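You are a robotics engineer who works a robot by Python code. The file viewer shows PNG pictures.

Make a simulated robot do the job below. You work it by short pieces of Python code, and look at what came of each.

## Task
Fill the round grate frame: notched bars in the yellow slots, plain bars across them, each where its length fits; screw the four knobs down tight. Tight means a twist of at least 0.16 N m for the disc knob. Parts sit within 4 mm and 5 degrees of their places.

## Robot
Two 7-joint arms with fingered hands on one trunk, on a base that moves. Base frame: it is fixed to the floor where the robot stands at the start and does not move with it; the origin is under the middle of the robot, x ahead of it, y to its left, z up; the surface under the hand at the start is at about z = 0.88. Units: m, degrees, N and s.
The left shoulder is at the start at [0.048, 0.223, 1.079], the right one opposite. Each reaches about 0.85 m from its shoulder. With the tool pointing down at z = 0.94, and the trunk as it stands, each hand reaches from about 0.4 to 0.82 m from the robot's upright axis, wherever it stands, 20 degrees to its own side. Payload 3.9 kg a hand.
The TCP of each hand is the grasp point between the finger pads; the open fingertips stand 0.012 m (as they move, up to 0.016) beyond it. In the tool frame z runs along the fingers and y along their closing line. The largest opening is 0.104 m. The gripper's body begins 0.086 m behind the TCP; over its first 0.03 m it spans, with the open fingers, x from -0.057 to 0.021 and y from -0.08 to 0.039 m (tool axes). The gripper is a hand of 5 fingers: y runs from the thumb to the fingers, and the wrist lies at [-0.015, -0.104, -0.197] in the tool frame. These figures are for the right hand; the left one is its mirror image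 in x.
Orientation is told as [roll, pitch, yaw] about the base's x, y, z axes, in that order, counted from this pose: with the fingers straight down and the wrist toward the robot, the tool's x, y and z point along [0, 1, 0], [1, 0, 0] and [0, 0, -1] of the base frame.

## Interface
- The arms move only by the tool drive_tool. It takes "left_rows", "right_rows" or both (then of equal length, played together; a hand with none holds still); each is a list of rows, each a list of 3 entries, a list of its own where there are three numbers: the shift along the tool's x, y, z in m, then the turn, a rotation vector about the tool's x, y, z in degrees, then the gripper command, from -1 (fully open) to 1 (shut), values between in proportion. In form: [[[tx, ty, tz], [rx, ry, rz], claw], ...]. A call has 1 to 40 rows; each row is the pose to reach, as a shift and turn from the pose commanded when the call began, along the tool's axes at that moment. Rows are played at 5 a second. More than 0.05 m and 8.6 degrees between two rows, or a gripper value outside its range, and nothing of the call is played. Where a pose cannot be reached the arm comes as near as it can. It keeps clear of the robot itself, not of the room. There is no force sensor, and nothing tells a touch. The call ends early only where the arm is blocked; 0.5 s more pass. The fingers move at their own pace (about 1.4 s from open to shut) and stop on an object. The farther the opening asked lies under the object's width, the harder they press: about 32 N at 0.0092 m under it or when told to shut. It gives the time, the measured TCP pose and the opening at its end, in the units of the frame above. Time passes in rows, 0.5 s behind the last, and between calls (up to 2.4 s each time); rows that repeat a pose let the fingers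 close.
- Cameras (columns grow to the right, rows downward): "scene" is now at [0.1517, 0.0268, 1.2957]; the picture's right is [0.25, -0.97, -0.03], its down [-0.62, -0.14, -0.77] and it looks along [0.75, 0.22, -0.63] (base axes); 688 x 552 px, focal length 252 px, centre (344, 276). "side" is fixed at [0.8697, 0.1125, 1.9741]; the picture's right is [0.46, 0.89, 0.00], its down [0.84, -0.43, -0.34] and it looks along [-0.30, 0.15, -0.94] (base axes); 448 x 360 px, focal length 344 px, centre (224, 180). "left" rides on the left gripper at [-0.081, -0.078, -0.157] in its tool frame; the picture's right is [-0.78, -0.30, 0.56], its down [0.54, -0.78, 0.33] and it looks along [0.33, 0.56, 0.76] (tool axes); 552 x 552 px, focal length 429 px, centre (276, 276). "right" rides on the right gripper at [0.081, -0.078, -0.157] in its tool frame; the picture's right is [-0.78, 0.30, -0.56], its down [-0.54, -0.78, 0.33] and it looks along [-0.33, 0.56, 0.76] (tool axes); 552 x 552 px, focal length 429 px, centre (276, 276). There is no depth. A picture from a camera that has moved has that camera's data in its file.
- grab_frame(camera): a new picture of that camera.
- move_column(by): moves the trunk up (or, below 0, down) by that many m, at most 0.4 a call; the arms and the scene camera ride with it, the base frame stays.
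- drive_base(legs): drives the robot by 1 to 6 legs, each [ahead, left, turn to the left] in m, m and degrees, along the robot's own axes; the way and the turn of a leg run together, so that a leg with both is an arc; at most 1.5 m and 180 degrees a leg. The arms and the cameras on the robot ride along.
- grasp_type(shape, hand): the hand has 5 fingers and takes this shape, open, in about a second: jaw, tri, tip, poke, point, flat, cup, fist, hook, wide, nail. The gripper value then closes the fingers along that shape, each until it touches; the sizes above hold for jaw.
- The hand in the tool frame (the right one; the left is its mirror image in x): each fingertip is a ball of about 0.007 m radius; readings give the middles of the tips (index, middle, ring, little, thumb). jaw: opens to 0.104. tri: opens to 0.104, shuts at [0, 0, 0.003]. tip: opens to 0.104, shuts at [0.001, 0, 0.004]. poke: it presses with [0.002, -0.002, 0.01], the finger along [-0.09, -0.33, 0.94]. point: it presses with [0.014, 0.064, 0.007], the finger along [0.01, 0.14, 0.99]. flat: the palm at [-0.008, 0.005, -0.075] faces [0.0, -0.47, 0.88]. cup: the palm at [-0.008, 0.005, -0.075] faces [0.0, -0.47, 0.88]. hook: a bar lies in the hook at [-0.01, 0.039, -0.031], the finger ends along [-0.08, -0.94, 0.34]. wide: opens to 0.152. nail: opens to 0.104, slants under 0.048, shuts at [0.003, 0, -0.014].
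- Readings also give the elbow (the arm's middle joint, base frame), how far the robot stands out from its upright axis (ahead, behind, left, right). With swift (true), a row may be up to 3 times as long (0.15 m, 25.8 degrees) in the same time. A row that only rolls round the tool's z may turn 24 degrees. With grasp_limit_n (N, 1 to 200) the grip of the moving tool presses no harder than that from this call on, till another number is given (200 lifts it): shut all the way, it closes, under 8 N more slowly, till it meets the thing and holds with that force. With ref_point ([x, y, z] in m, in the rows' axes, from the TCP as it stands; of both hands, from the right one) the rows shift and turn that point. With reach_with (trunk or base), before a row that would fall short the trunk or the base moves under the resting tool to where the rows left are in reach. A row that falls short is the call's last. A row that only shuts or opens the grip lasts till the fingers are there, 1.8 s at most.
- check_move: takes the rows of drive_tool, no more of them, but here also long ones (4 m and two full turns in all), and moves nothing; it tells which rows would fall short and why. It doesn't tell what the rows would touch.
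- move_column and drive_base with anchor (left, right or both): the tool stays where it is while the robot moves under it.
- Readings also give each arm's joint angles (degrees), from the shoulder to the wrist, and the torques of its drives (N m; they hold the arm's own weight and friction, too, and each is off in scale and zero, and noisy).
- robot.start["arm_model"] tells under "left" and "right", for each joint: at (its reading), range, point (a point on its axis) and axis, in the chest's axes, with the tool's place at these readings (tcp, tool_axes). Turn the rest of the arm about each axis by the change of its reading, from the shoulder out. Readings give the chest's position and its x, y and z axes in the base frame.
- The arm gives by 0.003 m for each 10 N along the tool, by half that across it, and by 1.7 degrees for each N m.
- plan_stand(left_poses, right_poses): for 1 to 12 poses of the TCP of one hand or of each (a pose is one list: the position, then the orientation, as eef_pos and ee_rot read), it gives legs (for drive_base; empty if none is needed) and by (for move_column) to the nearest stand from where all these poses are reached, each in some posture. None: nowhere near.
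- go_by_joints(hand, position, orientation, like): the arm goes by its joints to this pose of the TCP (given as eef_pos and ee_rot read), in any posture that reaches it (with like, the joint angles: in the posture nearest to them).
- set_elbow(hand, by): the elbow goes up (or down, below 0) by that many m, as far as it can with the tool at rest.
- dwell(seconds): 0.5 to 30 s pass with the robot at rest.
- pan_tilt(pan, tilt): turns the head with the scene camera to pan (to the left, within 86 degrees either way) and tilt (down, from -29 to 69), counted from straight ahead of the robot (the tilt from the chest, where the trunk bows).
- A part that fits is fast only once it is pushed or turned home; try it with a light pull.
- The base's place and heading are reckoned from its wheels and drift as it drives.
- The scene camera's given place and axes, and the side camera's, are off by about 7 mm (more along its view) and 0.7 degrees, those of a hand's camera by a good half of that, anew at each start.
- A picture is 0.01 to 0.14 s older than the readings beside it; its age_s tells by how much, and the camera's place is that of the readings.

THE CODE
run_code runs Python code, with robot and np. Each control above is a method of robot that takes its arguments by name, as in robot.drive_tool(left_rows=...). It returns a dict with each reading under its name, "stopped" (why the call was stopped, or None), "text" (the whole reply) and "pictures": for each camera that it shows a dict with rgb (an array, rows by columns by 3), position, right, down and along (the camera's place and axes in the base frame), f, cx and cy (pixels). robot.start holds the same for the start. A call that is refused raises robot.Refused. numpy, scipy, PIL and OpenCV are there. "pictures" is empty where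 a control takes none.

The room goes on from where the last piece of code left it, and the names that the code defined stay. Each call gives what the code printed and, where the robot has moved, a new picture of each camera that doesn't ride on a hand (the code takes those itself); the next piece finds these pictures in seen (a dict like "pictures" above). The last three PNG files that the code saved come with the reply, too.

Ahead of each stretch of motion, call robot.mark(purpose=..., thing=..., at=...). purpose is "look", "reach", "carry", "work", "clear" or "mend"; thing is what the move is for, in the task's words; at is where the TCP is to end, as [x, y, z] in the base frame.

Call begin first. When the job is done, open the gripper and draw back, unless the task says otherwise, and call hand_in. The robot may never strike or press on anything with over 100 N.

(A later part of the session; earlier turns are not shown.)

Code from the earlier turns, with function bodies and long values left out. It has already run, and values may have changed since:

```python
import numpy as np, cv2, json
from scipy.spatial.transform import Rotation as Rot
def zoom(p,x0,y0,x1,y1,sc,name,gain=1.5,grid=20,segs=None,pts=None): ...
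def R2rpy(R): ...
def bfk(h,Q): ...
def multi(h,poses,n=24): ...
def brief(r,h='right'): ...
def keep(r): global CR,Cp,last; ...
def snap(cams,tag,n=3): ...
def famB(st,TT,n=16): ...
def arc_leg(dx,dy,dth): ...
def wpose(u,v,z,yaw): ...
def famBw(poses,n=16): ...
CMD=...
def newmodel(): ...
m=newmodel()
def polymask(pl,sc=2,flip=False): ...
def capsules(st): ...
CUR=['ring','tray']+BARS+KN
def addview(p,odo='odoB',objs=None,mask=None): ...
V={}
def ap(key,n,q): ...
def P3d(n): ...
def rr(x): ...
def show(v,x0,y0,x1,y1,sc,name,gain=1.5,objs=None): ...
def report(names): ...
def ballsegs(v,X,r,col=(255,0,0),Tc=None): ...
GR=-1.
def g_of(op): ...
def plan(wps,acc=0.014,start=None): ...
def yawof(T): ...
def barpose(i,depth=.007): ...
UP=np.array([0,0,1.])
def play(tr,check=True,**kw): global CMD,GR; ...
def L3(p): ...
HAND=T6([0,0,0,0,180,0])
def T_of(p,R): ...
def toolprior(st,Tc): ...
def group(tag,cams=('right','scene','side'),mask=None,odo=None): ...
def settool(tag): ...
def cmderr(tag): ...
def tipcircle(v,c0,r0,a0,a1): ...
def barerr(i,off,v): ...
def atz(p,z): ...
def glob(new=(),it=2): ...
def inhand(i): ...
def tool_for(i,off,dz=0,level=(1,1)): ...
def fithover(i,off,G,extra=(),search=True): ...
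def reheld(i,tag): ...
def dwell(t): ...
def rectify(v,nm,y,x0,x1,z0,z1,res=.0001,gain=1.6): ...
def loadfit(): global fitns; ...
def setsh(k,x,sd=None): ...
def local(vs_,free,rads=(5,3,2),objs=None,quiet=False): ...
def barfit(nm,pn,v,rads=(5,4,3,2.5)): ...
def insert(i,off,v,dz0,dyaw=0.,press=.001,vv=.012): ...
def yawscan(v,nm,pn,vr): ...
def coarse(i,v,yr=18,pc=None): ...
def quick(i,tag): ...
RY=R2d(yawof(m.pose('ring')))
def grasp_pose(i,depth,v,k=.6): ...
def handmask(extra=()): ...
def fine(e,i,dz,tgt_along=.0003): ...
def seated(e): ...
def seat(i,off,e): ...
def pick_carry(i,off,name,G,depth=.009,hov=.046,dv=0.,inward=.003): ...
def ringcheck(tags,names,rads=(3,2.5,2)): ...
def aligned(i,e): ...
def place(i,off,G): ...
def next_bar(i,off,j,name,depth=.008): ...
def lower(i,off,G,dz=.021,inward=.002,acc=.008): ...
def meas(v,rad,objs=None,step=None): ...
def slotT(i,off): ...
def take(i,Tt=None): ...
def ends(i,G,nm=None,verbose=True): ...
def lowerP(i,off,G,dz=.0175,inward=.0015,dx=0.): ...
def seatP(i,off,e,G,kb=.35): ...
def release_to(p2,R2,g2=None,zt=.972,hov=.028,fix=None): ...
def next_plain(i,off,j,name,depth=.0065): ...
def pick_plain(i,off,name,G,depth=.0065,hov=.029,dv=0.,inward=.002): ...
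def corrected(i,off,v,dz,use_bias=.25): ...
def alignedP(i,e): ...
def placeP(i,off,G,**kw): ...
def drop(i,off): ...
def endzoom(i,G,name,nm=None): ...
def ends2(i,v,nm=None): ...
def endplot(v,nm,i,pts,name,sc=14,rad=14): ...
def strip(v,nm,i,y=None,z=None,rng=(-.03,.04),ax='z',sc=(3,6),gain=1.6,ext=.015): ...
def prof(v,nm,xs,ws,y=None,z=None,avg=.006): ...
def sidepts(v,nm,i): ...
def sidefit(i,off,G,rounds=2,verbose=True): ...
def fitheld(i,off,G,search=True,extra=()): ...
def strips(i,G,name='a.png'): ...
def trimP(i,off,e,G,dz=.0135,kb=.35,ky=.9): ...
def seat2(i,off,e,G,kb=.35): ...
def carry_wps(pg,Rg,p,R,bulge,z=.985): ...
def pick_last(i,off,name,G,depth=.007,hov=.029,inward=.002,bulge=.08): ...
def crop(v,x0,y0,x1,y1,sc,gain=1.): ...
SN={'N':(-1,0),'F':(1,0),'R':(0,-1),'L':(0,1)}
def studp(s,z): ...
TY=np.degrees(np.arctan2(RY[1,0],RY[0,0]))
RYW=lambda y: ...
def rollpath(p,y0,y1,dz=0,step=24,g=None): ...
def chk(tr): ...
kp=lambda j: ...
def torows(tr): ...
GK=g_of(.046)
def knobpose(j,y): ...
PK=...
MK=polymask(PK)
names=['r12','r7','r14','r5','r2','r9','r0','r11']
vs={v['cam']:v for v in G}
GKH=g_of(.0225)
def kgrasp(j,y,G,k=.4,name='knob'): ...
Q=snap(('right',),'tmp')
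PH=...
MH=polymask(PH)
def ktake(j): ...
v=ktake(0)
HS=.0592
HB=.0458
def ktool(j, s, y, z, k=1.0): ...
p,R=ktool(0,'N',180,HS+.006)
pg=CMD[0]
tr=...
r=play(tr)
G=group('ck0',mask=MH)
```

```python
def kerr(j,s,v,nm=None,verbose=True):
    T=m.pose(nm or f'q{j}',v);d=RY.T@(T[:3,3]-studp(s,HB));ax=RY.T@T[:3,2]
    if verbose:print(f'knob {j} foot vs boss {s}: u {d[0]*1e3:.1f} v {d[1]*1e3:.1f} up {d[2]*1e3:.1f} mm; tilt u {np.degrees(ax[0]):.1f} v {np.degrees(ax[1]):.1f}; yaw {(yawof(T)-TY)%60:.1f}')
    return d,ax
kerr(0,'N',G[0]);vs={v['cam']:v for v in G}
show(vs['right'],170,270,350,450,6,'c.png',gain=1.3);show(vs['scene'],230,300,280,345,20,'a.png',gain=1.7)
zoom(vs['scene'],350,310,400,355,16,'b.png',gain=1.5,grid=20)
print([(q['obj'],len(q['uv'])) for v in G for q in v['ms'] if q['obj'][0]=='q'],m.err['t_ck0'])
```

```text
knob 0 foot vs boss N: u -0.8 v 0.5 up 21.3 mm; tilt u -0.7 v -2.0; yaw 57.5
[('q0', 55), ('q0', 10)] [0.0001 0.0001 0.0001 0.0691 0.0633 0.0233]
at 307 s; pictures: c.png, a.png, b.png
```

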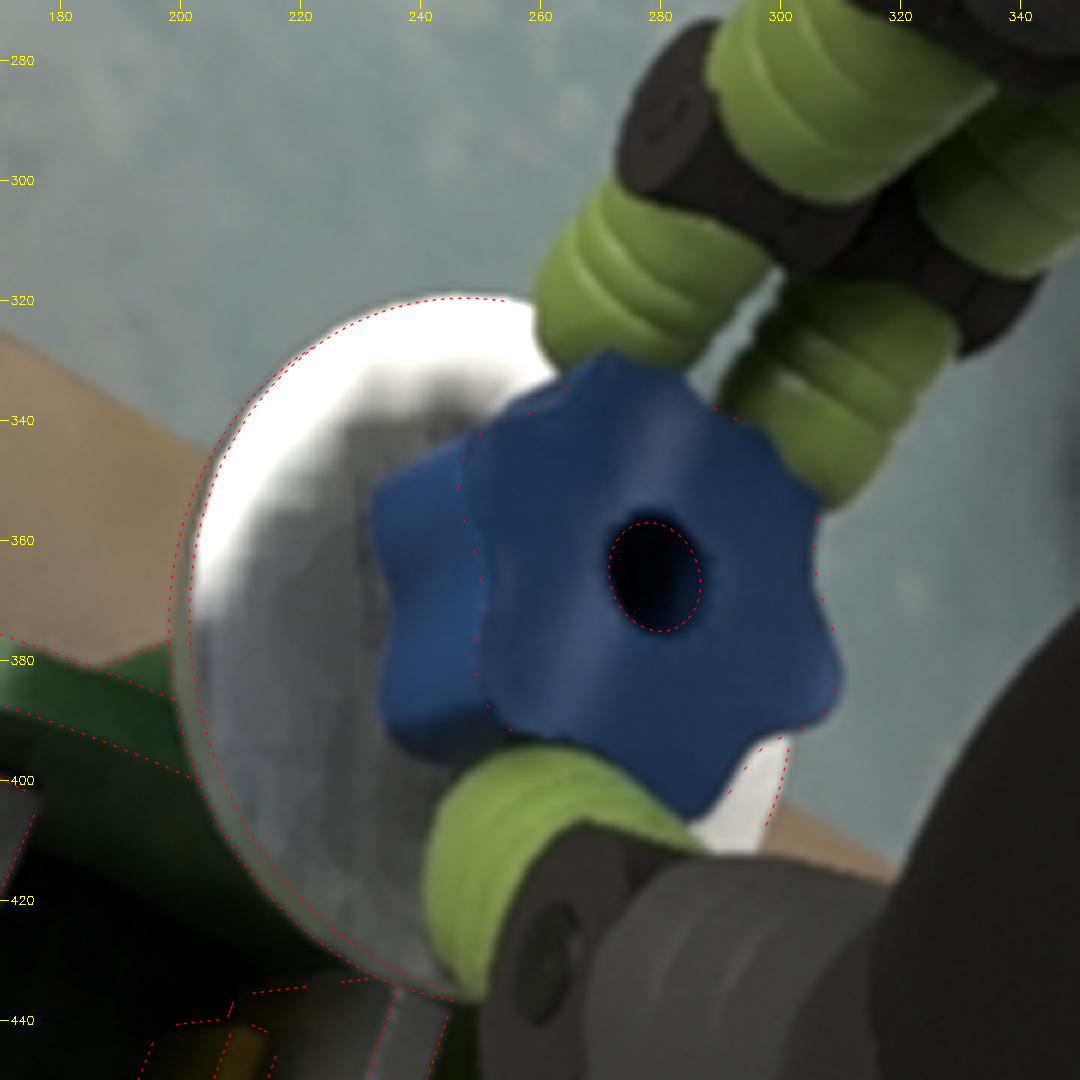

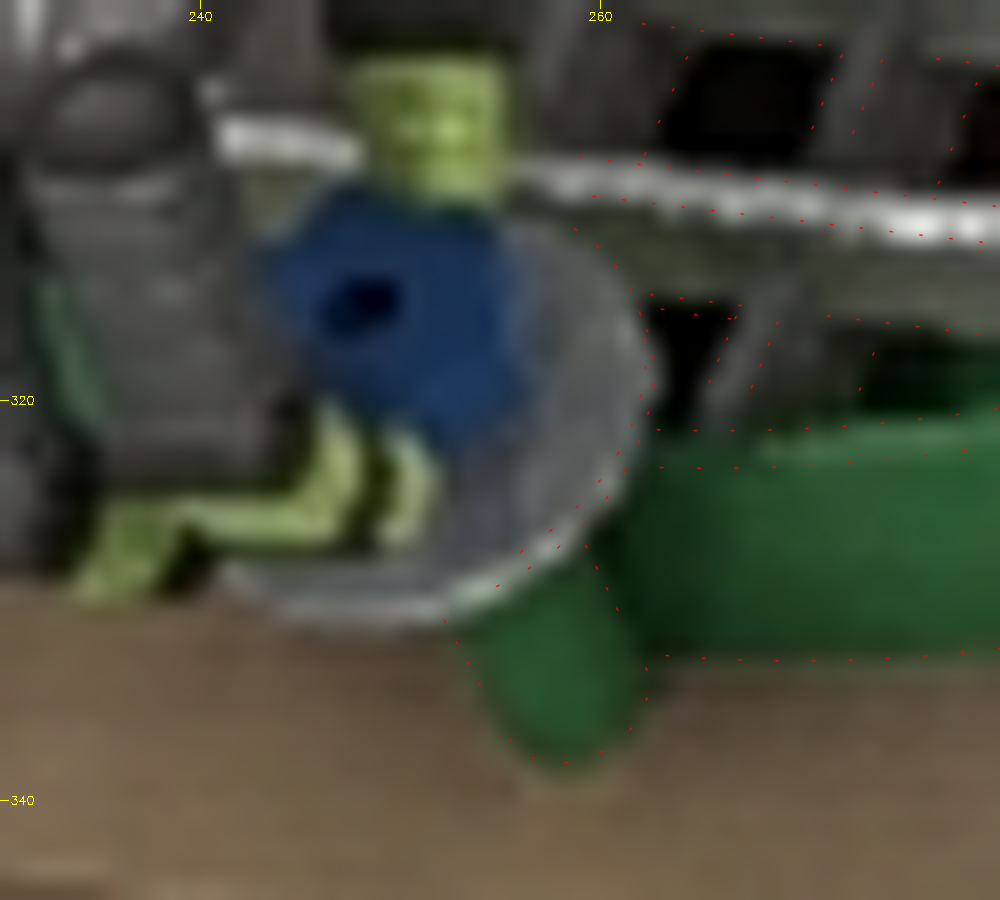

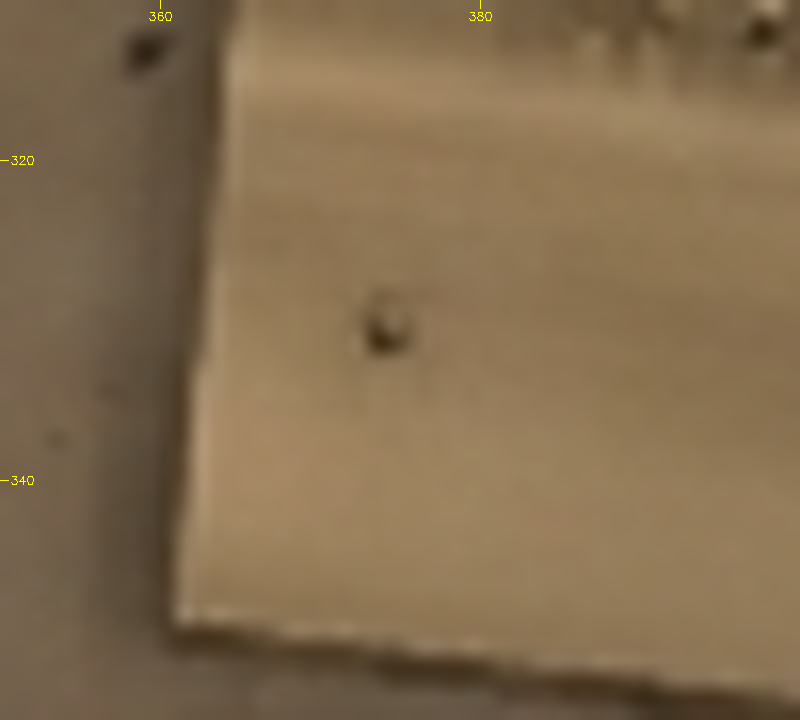

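```python
def reknob(j,tag):
    old=f'q{j}';nm=old+'_'+tag;m.addobj(nm,m.obj[old][0],m.obj[old][1],m.val[old],m.sd[old],mu=m.mu[old])
    for v in m.views:
        if old in v['objs']:
            v['objs']=[nm if o==old else o for o in v['objs']]
            for q in v.get('ms',[]):
                if q['obj']==old:q['obj']=nm
    m.mu[old][:]=m.val[old]
NK=[0]
def klook(j,s,mask=None,free=()):
    NK[0]+=1;tag=f'k{j}n{NK[0]}';reknob(j,tag);G=group(tag,mask=MH if mask is None else mask);local(G,[f'q{j}']+list(free),rads=(4,3,2));report([f'q{j}']+list(free));cmderr(tag)
    d,ax=kerr(j,s,G[0]);print('torques',last['right_joint torques']);return G,d,ax
def kaim(j,s,y,z,G,kb=.5,kt=.5):
    v=G[0];ep=m.tool(v)[:3,3]-v['state']['cmd'][0];p,R=ktool(j,s,y,z,kt);return p-kb*ep,R
p,R=kaim(0,'N',180,HS-.001,G)
r=play(plan([dict(p=p+UP*.003,R=R,v=.004,b=.001),dict(p=p,v=.003)],acc=.004))
G,d,ax=klook(0,'N');show(G[0],170,270,350,450,6,'c.png',gain=1.3)
```

```text
rows 3 t 308.2 stopped None err mm [-0.3  0.4  0.2] deg [-0.   0.3 -0.1] open 0.0267 q [89.9, 21.1, -103.8, 73.7, 132.4, -76.9, -93.9]
[('right', 496, 0.28), ('scene', 684, 0.14), ('side', 914, 0.26)]
q0 [ -1.1    0.33 -21.3   -0.77  -1.63 -32.22] +- [0.16 0.17 0.32 0.51 0.4  1.55]
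k0n1 fit-cmd mm [-1.3  0.6  1.3] deg [-0.02  0.26 -0.09] | eef [-0.3  0.4  0.2] cam [-1.   2.8  1.2]
knob 0 foot vs boss N: u -0.4 v 0.3 up 12.5 mm; tilt u -0.7 v 0.0; yaw 57.7
torques [16.59, -0.37, 9.74, -1.01, 0.62, -0.21, 0.03]
at 308 s; pictures: scene, side, c.png
```

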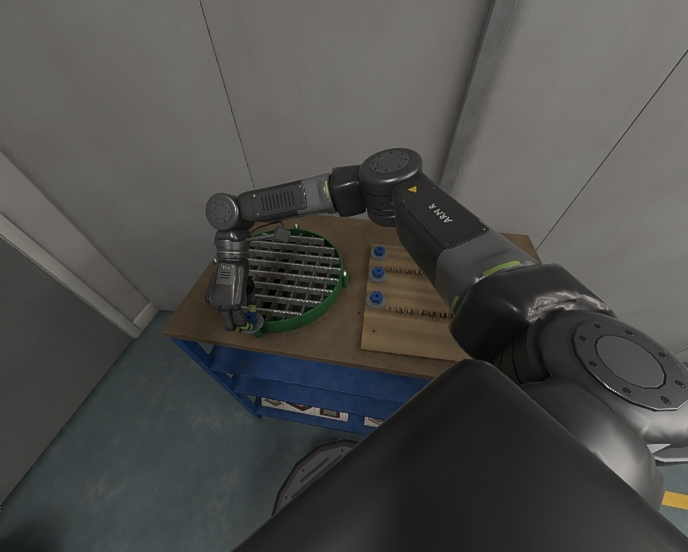

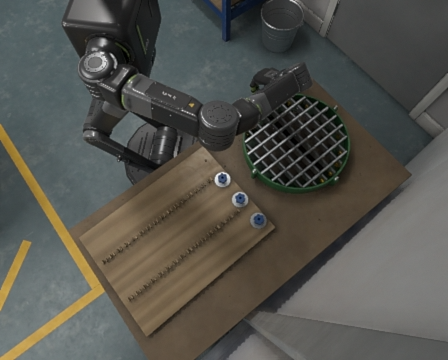

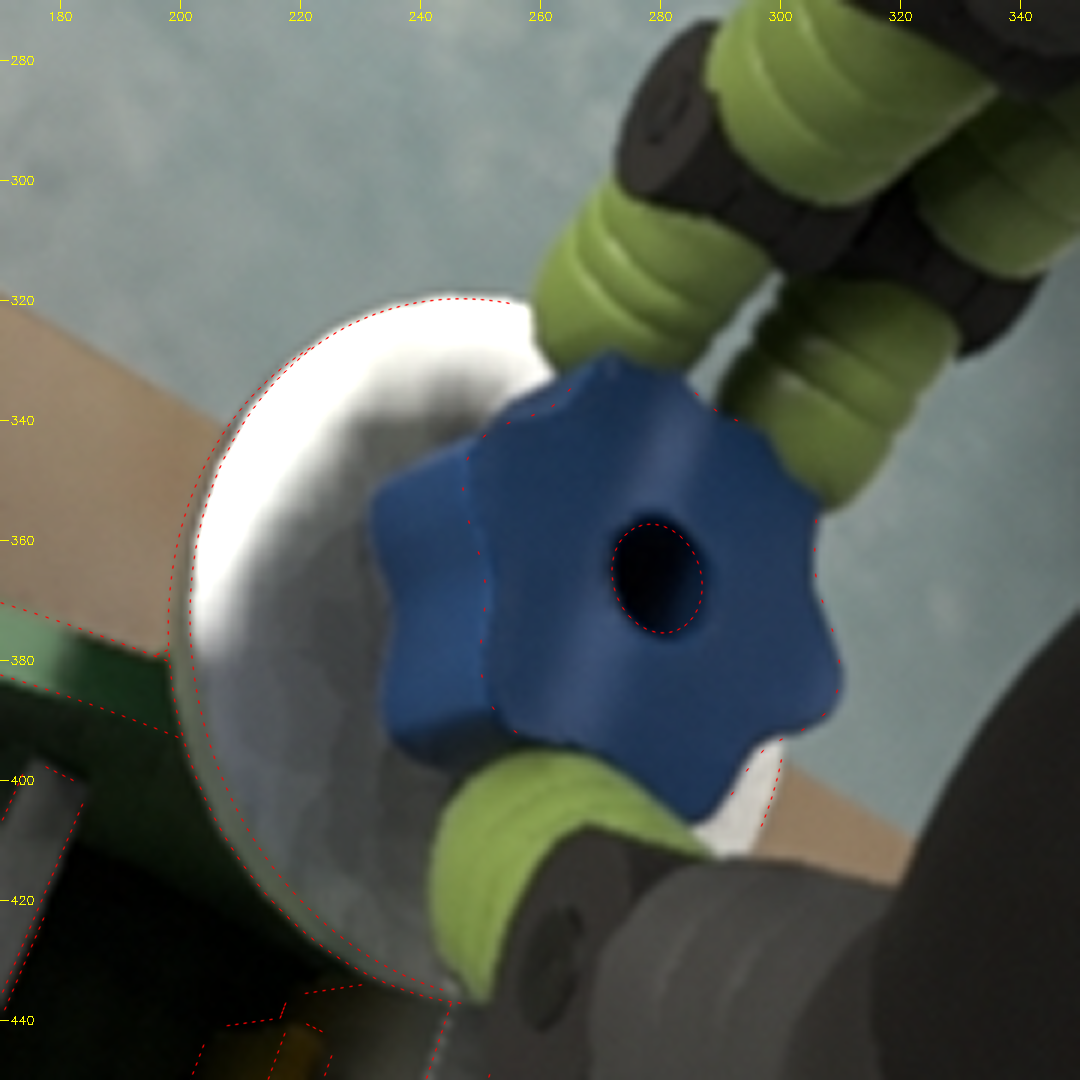

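```python
r=play(plan([dict(p=CMD[0]-UP*.005+RY@[.0002,-.0002,0],v=.003)],acc=.004))
G,d,ax=klook(0,'N');show(G[0],170,270,350,450,6,'c.png',gain=1.3);print([r['right_fingertips'][j] for j in(0,1,4)])
```

```text
rows 2 t 308.9 stopped None err mm [-1.2 -0.6  0.2] deg [-0.   0.3 -0.1] open 0.0267 q [89.3, 21.1, -103.9, 73.6, 132.0, -76.6, -94.1]
[('right', 496, 0.29), ('scene', 658, 0.14), ('side', 906, 0.26)]
q0 [ -0.82   0.33 -21.24  -0.23  -2.24 -31.74] +- [0.16 0.18 0.33 0.5  0.39 1.59]
k0n2 fit-cmd mm [-1.5  0.3  1. ] deg [-0.05  0.3  -0.07] | eef [-1.2 -0.6  0.2] cam [-1.5  1.4  1. ]
knob 0 foot vs boss N: u -0.5 v 0.1 up 7.3 mm; tilt u -0.5 v -0.8; yaw 58.2
torques [16.06, -0.03, 9.7, -0.32, 0.63, -0.18, -0.06]
[[0.0076, 0.0216, 0.0042], [-0.0084, 0.0202, 0.0031], [-0.0001, -0.0205, 0.0021]]
at 309 s; pictures: scene, side, c.png
```

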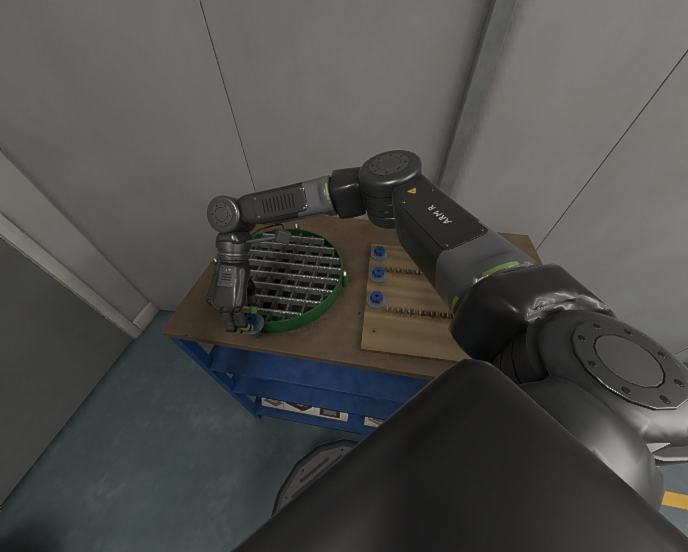

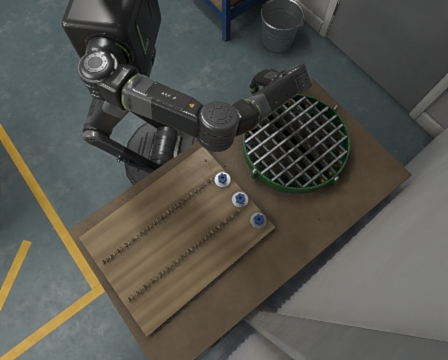

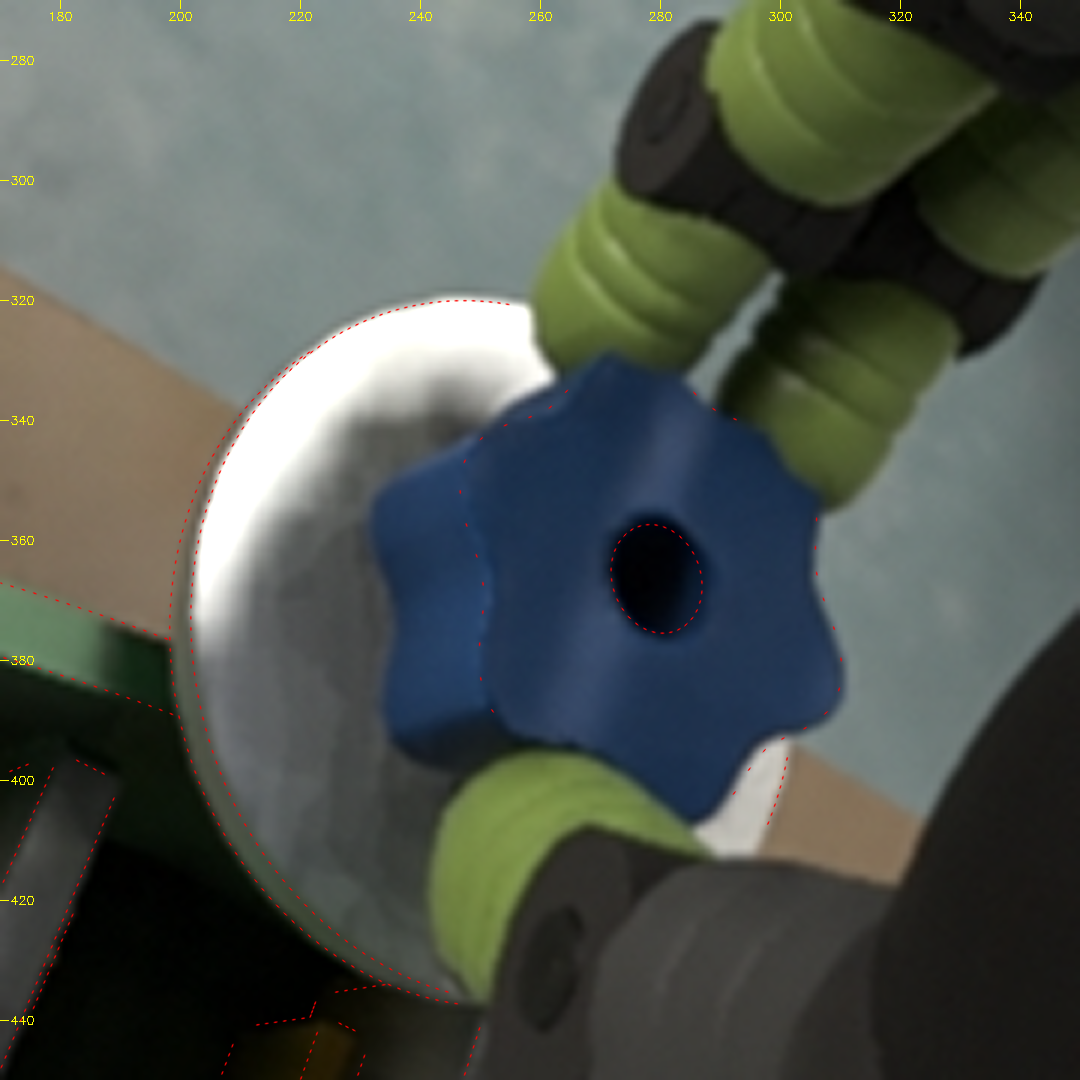

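```python
r=play(plan([dict(p=CMD[0]-UP*.004+RY@[.0002,0,0],v=.003)],acc=.004))
G,d,ax=klook(0,'N');show(G[0],170,270,350,450,6,'c.png',gain=1.3);print([r['right_fingertips'][j] for j in(0,1,4)])
```

```text
rows 2 t 309.6 stopped None err mm [-0.8  0.4  1.2] deg [0.  0.4 0.1] open 0.0269 q [89.0, 21.1, -103.8, 73.5, 131.8, -76.5, -94.3]
[('right', 503, 0.28), ('scene', 644, 0.14), ('side', 909, 0.26)]
q0 [ -0.89   0.33 -21.05   0.02  -1.76 -32.69] +- [0.16 0.18 0.32 0.53 0.4  1.47]
k0n3 fit-cmd mm [-1.2  0.1  2.1] deg [-0.02  0.37 -0.12] | eef [-0.8  0.4  1.2] cam [-0.4 -0.   1.9]
knob 0 foot vs boss N: u 0.1 v -0.2 up 4.6 mm; tilt u -0.0 v -0.5; yaw 57.2
torques [14.96, -1.55, 9.0, -0.18, 0.44, -0.18, -0.03]
[[0.0084, 0.0202, 0.0045], [-0.0089, 0.0194, 0.0028], [-0.0001, -0.0205, 0.0021]]
at 310 s; pictures: scene, side, c.png
```

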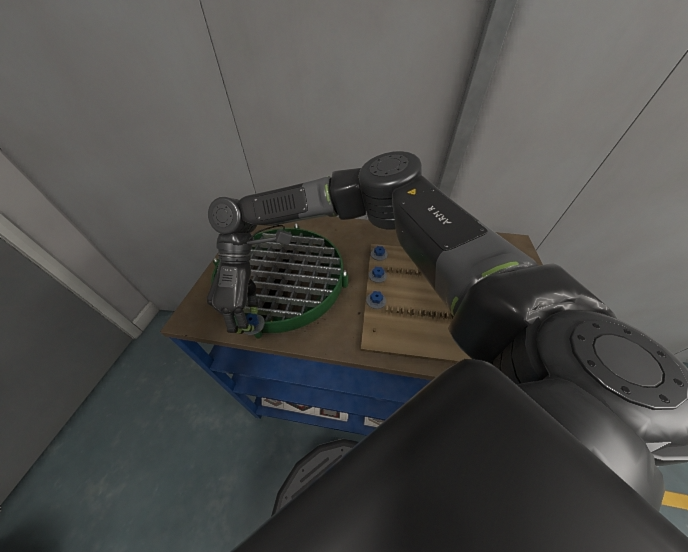

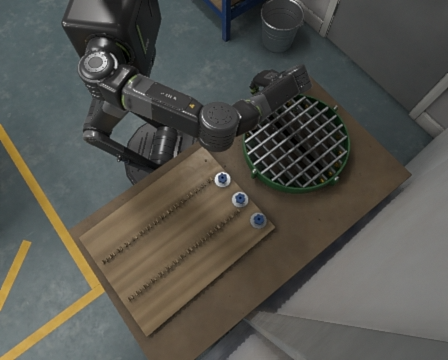

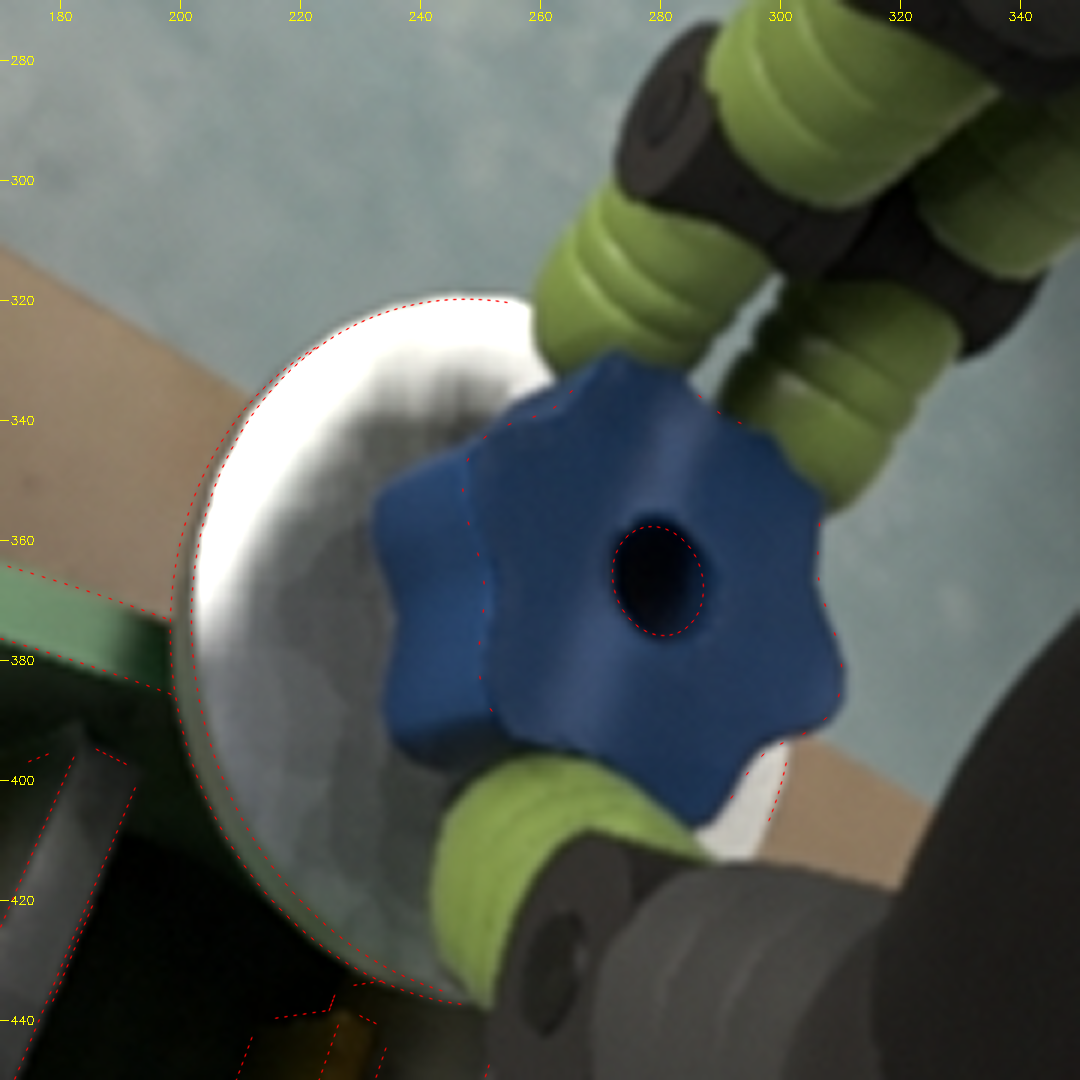

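```python
def sprof(n,ramp=2):
    w=np.minimum(1,np.minimum(np.arange(1,n+1),np.arange(n,0,-1))/(ramp+.5));return np.cumsum(w)/w.sum()
def stroke(j,s,y0,y1,dz,step=15,bend=np.zeros(3),g=None,start=None):
    p0,R0=start or CMD;pa,Ra=ktool(j,s,y0,0,kT);b0=p0-pa;z0=b0[2];dR=Rot.from_matrix(Ra.T@R0).as_rotvec()
    n=2
    while np.diff(np.r_[0,sprof(n)]).max()*abs(y1-y0)>step:n+=1
    tr=[]
    for f in sprof(n):
        p,R=ktool(j,s,y0+(y1-y0)*f,z0+dz*f,kT);tr.append((p+((1-f)*b0+f*bend)*[1,1,0],R@Rot.from_rotvec(dR*(1-f)).as_matrix(),GR if g is None else g))
    return tr
kT=.8
tr=stroke(0,'N',180,-60,-.0008,bend=np.array([.0006,.0004,0]));print(len(tr),chk(tr))
robot.mark(purpose='work',thing='first knob',at=L3(tr[-1][0]));r=play(tr)
G,d,ax=klook(0,'N');show(G[0],0,100,552,552,2,'c.png',gain=1.3);print([r['right_fingertips'][j] for j in(0,1,4)],r['right_elbow'],r["right joints allow a turn about the tool's z of"])
```

```text
18 every row is in reach
rows 18 t 314.8 stopped None err mm [-1.3  1.  -0.1] deg [ 0.3  0.1 -0.1] open 0.0273 q [109.2, -9.0, -133.6, 77.7, 118.0, -89.5, 172.7]
[('right', 1672, 0.17), ('scene', 421, 0.14), ('side', 1119, 0.27)]
q0 [ -1.85   0.57 -20.84   0.99  -1.48 -33.68] +- [0.16 0.21 0.33 0.55 0.39 1.33]
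k0n4 fit-cmd mm [-1.5 -0.8  1.2] deg [-0.01  0.3  -0.17] | eef [-1.3  1.  -0.1] cam [-0.5  0.4  2.8]
knob 0 foot vs boss N: u -0.1 v 0.1 up 3.0 mm; tilt u 0.4 v 0.9; yaw 56.1
torques [14.62, 4.26, 4.72, -1.46, -0.52, -1.29, 0.03]
[[0.0079, 0.0203, 0.003], [-0.0089, 0.0194, 0.0028], [-0.0001, -0.0205, 0.0021]] [0.3595, 0.3587, 1.3225] [10.0, -160.0]
at 315 s; pictures: scene, side, c.png
```

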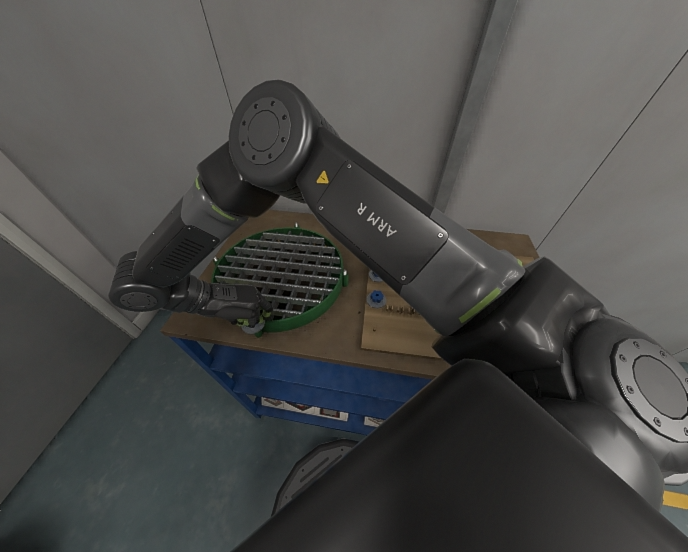

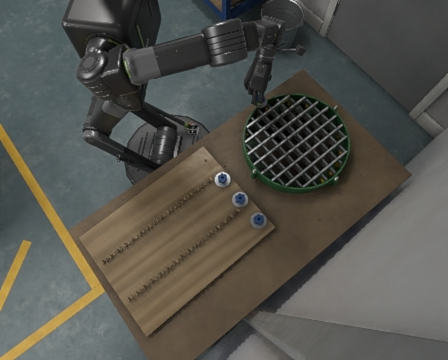

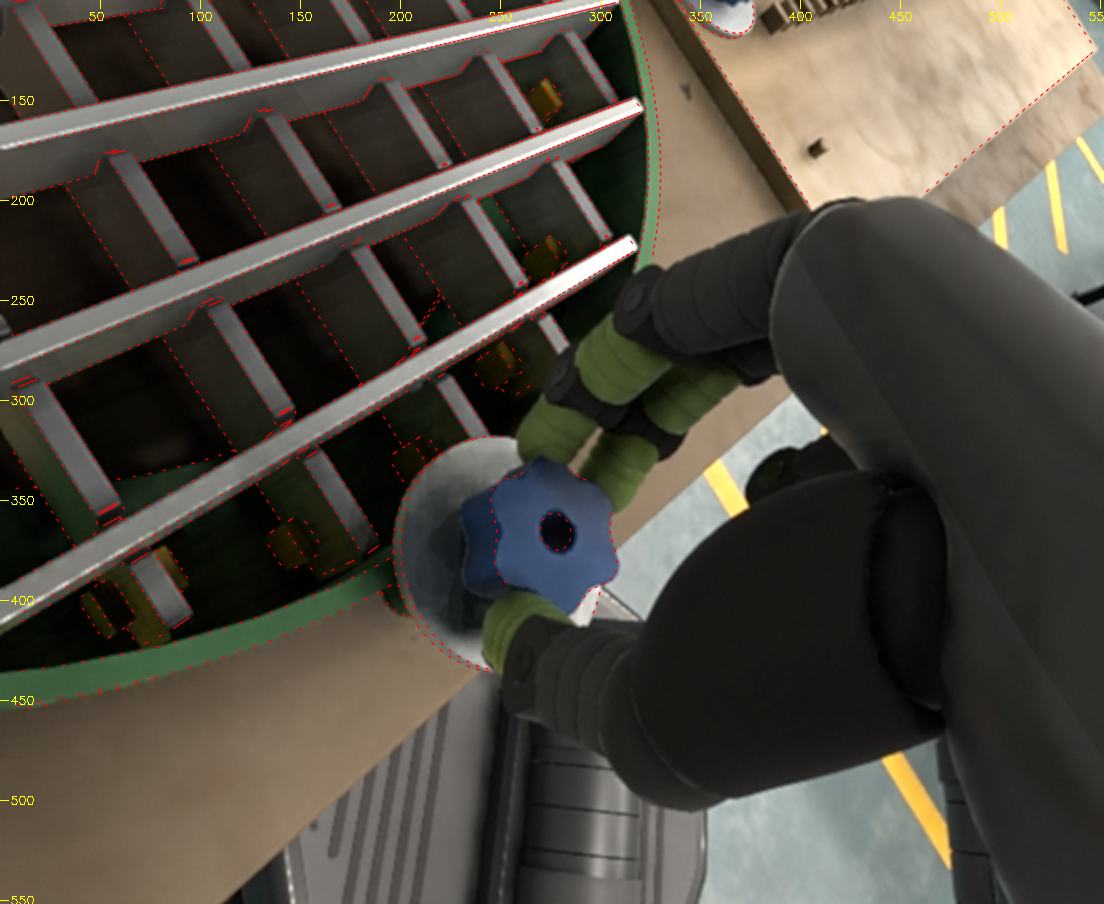

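```python
QOFF=np.array([-.0012,.0006,-.0208])
def kcen(s,y,z,bias=np.zeros(3)):
    R=RYW(y);return studp(s,z)-R@(HAND[:3,:3]@QOFF)+bias,R
def roll(s,y0,y1,z0,z1,step,g,start=None,bias=np.zeros(3),ramp=2):
    n=1
    while np.diff(np.r_[0,sprof(n,ramp)]).max()*abs(y1-y0)>step:n+=1
    dp=np.zeros(3);dR=np.zeros(3)
    if start is not None:
        pa,Ra=kcen(s,y0,z0,bias);dp=start[0]-pa;dR=Rot.from_matrix(Ra.T@start[1]).as_rotvec()
    tr=[]
    for f in sprof(n,ramp):
        p,R=kcen(s,y0+(y1-y0)*f,z0+(z1-z0)*f,bias);tr.append((p+(1-f)*dp,R@Rot.from_rotvec(dR*(1-f)).as_matrix(),g))
    return tr
def cycle(s,y0,y1,y2,h,dh,bias,press=.0007,step=15,g=None):
    g=GKH if g is None else g
    tr=[(CMD[0],CMD[1],GK)]+roll(s,y0,y1,HB+h,HB+h,22,GK,start=CMD,bias=bias)
    tr.append((tr[-1][0],tr[-1][1],g));tr+=roll(s,y1,y2,HB+h,HB+h-dh-press,step,g,bias=bias);return tr
BN=np.array([.0012,.0002,-.0011])
tr=cycle('N',-60,180,-45,.003,.001,BN);print(len(tr),chk(tr))
robot.mark(purpose='work',thing='first knob',at=L3(tr[-1][0]));r=play(tr)
m.val['q0'][:]=[-.0012,.0006,-.0205,0,0,-33];m.mu['q0'][:]=m.val['q0']
G,d,ax=klook(0,'N');show(G[0],0,100,552,552,2,'c.png',gain=1.3);print([r['right_fingertips'][j] for j in(0,1,4)],r['right_elbow'],r["right joints allow a turn about the tool's z of"])
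```

```text
32 every row is in reach
rows 32 t 324.8 stopped None err mm [-0.   0.7  2.6] deg [-0.  -0.4 -0.2] open 0.0263 q [93.8, 2.3, -110.4, 84.0, 88.2, -106.7, 168.5]
[('right', 1746, 0.19), ('scene', 329, 0.12), ('side', 1096, 0.27)]
q0 [ -2.15  -0.31 -19.56   0.09  -0.79 -33.74] +- [0.14 0.18 0.29 0.57 0.37 1.27]
k0n5 fit-cmd mm [-1.3 -1.2  0.8] deg [-0.25 -0.3  -0.29] | eef [-0.   0.7  2.6] cam [-0.9  0.6  2.6]
knob 0 foot vs boss N: u -0.2 v 0.2 up 2.2 mm; tilt u 0.5 v 0.5; yaw 11.0
torques [14.21, 1.74, 7.57, -0.23, -0.28, -0.89, -0.02]
[[0.0088, 0.0195, 0.0038], [-0.0085, 0.018, 0.0039], [-0.0006, -0.0208, 0.0023]] [0.4197, 0.342, 1.2483] [0.0, -140.0]
at 325 s; pictures: scene, side, c.png
```

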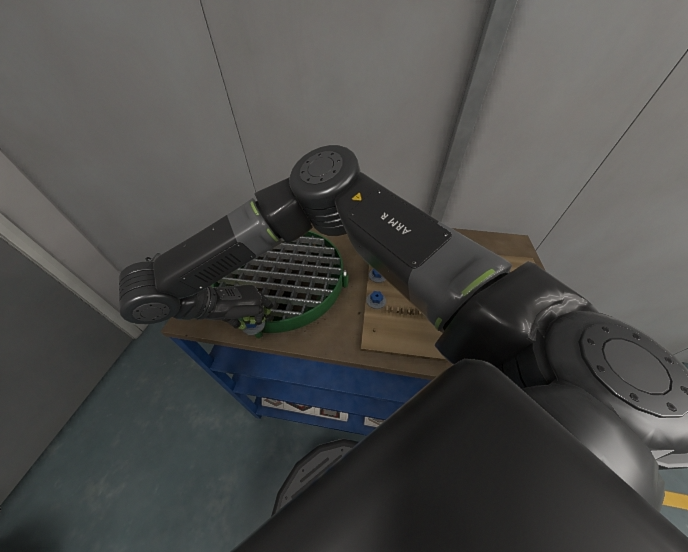

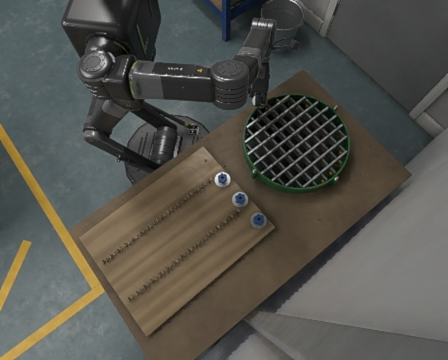

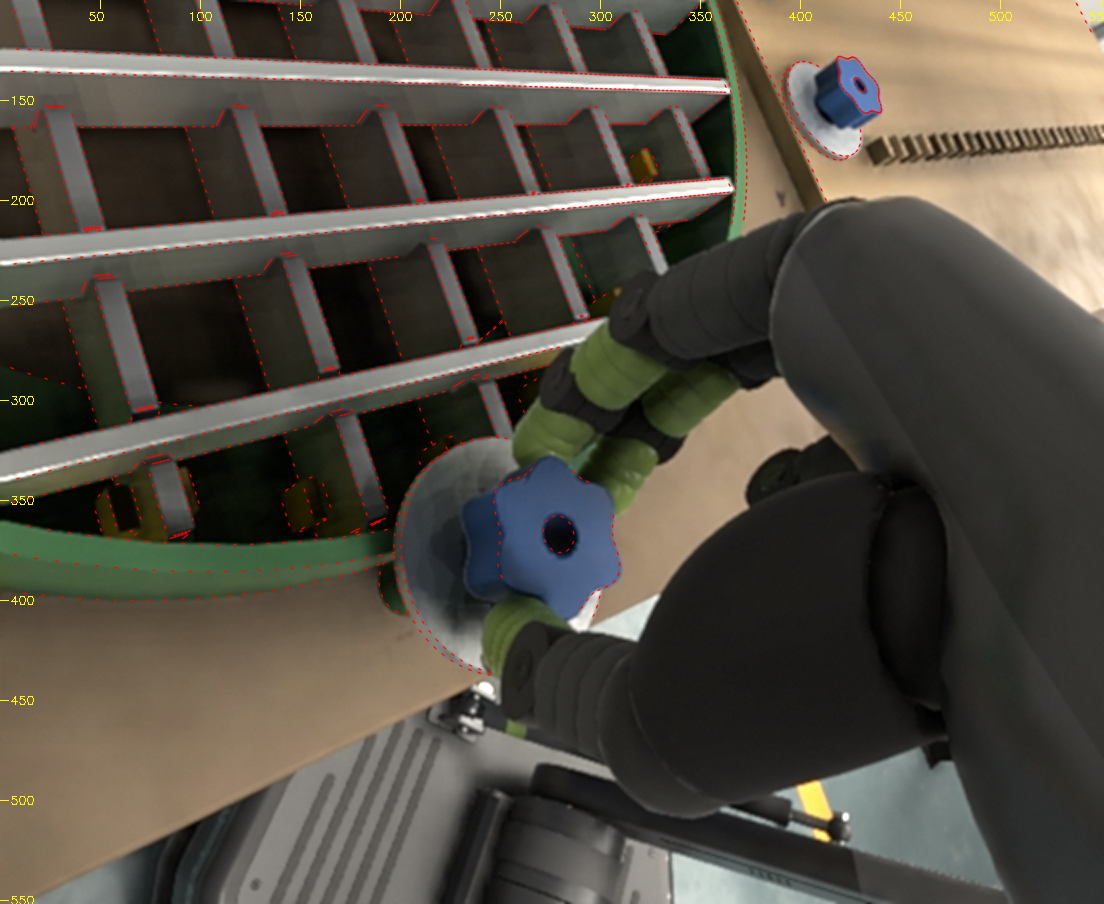

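```python
def kheight(j,s,v,h0=None,verbose=True):
    T=np.linalg.inv(m.pose('ring'))@m.pose(f'q{j}',v) if h0 is None else None
    a,b=SN[s];e=[a*m.sh('rs'),b*m.sh('rs'),T[2,3],0,0,yawof(T)];m.addobj('tmpk',('knob',0),'ring',e,[.00015,.00015,.003,.3,.3,8])
    w=dict(v);w['objs']=[o for o in v['objs'] if not o.startswith(f'q{j}')]+['tmpk']
    for rad in(3,2,2):
        meas(w,rad,['tmpk'],step=3);m.solve([w],free=lambda n:n=='tmpk',it=3,c=.6)
    e=m.val['tmpk'];hy=R2rpy(m.tool(v)[:3,:3])[2]-TY;lag=(e[5]-hy+30)%60-30
    if verbose:print(f"{v['tag']}: height {(e[2]-HB)*1e3:.2f} +- {m.err['tmpk'][2]*1e3:.2f} mm, knob yaw {e[5]%60:.1f}, hand yaw {hy:.1f}, knob-hand {lag:.1f}")
    return e[2]-HB,lag
for t in('k0n3','k0n4','k0n5'):
    v=V[t,'right'];nm=[o for o in v['objs'] if o.startswith('q0')][0];sv_=m.val['q0'].copy();m.val['q0'][:]=m.val[nm];kheight(0,'N',v);m.val['q0'][:]=sv_
tr=cycle('N',-45,195,-45,.0022,.0008,BN,press=.0003);print(len(tr),chk(tr))
r=play(tr)
def qreset(j):m.val[f'q{j}'][:]=[-.0016,.0003,-.0203,0,0,-33];m.mu[f'q{j}'][:]=m.val[f'q{j}']
qreset(0);G,d,ax=klook(0,'N');kheight(0,'N',G[0]);show(G[0],0,100,552,552,2,'c.png',gain=1.3);print([r['right_fingertips'][j] for j in(0,1,4)],r['right_elbow'])
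```

```text
k0n3: height 4.44 +- 0.22 mm, knob yaw 58.0, hand yaw -180.1, knob-hand -1.9
k0n4: height 2.94 +- 0.22 mm, knob yaw 55.4, hand yaw -60.2, knob-hand -4.4
k0n5: height 2.02 +- 0.22 mm, knob yaw 11.2, hand yaw -45.3, knob-hand -3.5
33 every row is in reach
rows 33 t 335.2 stopped None err mm [-0.5  0.8  2.3] deg [ 0.2 -0.3 -0.2] open 0.0262 q [93.5, 2.4, -110.1, 84.2, 87.8, -106.8, 168.6]
[('right', 1730, 0.18), ('scene', 324, 0.13), ('side', 1101, 0.27)]
q0 [ -2.36   0.19 -19.77   0.46  -0.58 -31.53] +- [0.15 0.19 0.29 0.57 0.38 1.29]
k0n6 fit-cmd mm [-1.8 -1.1  0.5] deg [-0.09 -0.19 -0.16] | eef [-0.5  0.8  2.3] cam [-1.1  0.2  2.3]
knob 0 foot vs boss N: u -0.2 v 0.3 up 1.6 mm; tilt u 0.3 v 0.7; yaw 13.3
torques [14.41, 0.1, 6.74, -0.58, -0.04, -1.01, 0.03]
k0n6: height 1.23 +- 0.21 mm, knob yaw 13.2, hand yaw -45.2, knob-hand -1.6
[[0.0093, 0.0199, 0.0034], [-0.0095, 0.019, 0.0031], [-0.001, -0.0195, 0.0033]] [0.4202, 0.3413, 1.2478]
at 335 s; pictures: scene, side, c.png
```

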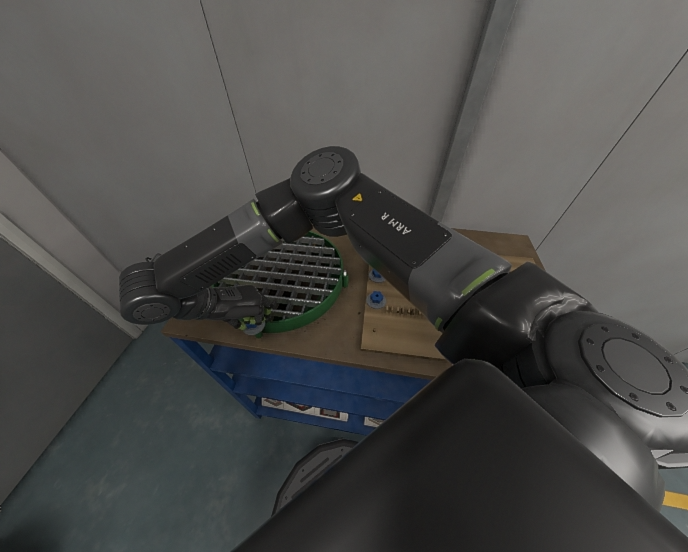

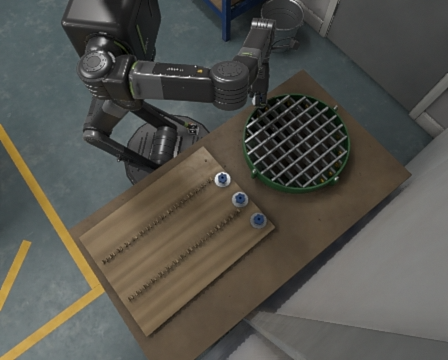

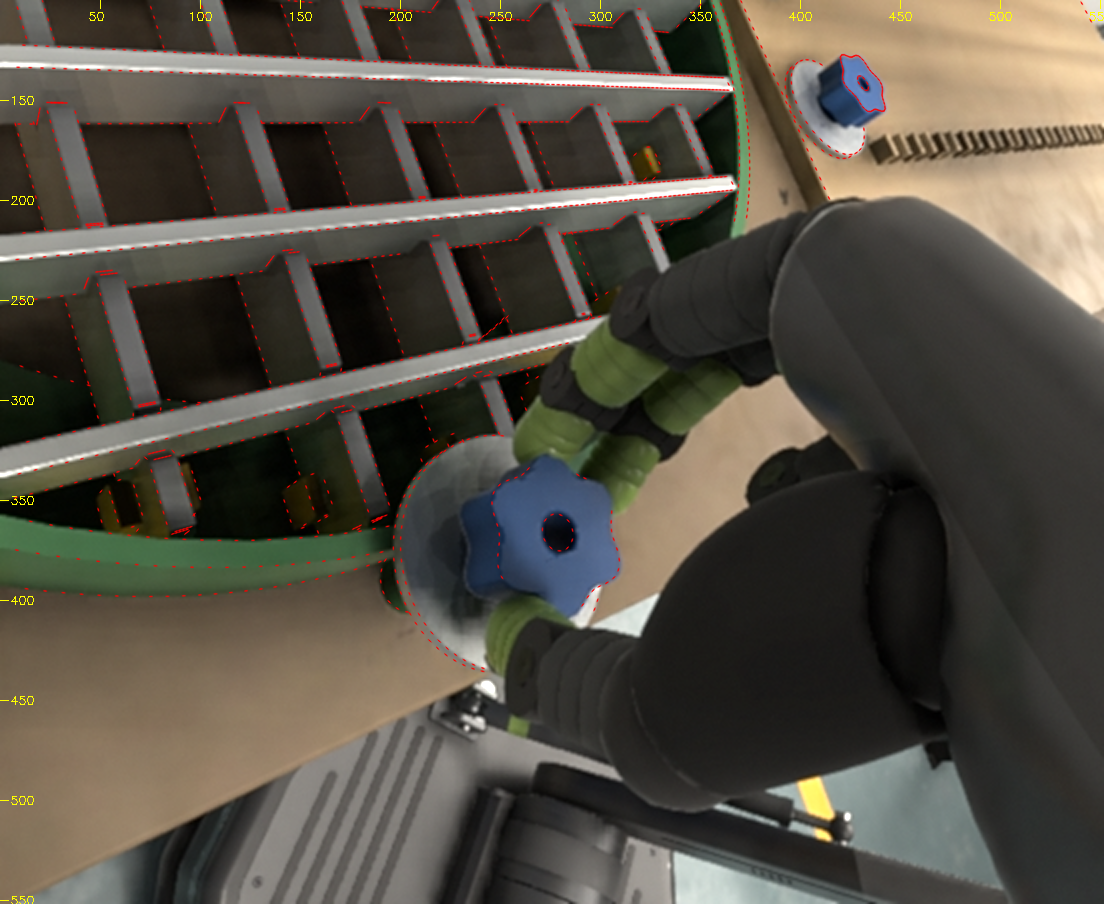

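```python
tr=cycle('N',-45,195,-45,.0013,.0008,BN,press=.0002);print(len(tr))
r=play(tr)
qreset(0);G,d,ax=klook(0,'N');kheight(0,'N',G[0]);show(G[0],170,270,350,450,6,'c.png',gain=1.5);print([r['right_fingertips'][j] for j in(0,1,4)],r['right_elbow'])
```

```text
33
rows 33 t 346.2 stopped None err mm [-0.5  0.3  1.3] deg [ 0.5 -0.3  0.2] open 0.027 q [94.6, 2.4, -111.0, 84.9, 88.5, -105.8, 168.8]
[('right', 1729, 0.18), ('scene', 337, 0.12), ('side', 1093, 0.27)]
q0 [ -2.43   0.43 -19.78   0.51  -1.   -31.25] +- [0.15 0.19 0.29 0.55 0.36 1.37]
k0n7 fit-cmd mm [-2.1 -1.1  0.5] deg [ 0.28 -0.34  0.18] | eef [-0.5  0.3  1.3] cam [-2.9 -0.5  1. ]
knob 0 foot vs boss N: u -0.1 v 0.3 up 0.7 mm; tilt u 0.5 v 0.5; yaw 13.9
torques [15.76, 2.57, 6.45, -1.53, -1.05, -1.25, 0.12]
k0n7: height 0.40 +- 0.21 mm, knob yaw 14.1, hand yaw -44.8, knob-hand -1.1
[[0.0093, 0.0199, 0.0034], [-0.0095, 0.019, 0.0031], [-0.0002, -0.0204, 0.0021]] [0.4195, 0.3356, 1.2499]
at 346 s; pictures: scene, side, c.png
```

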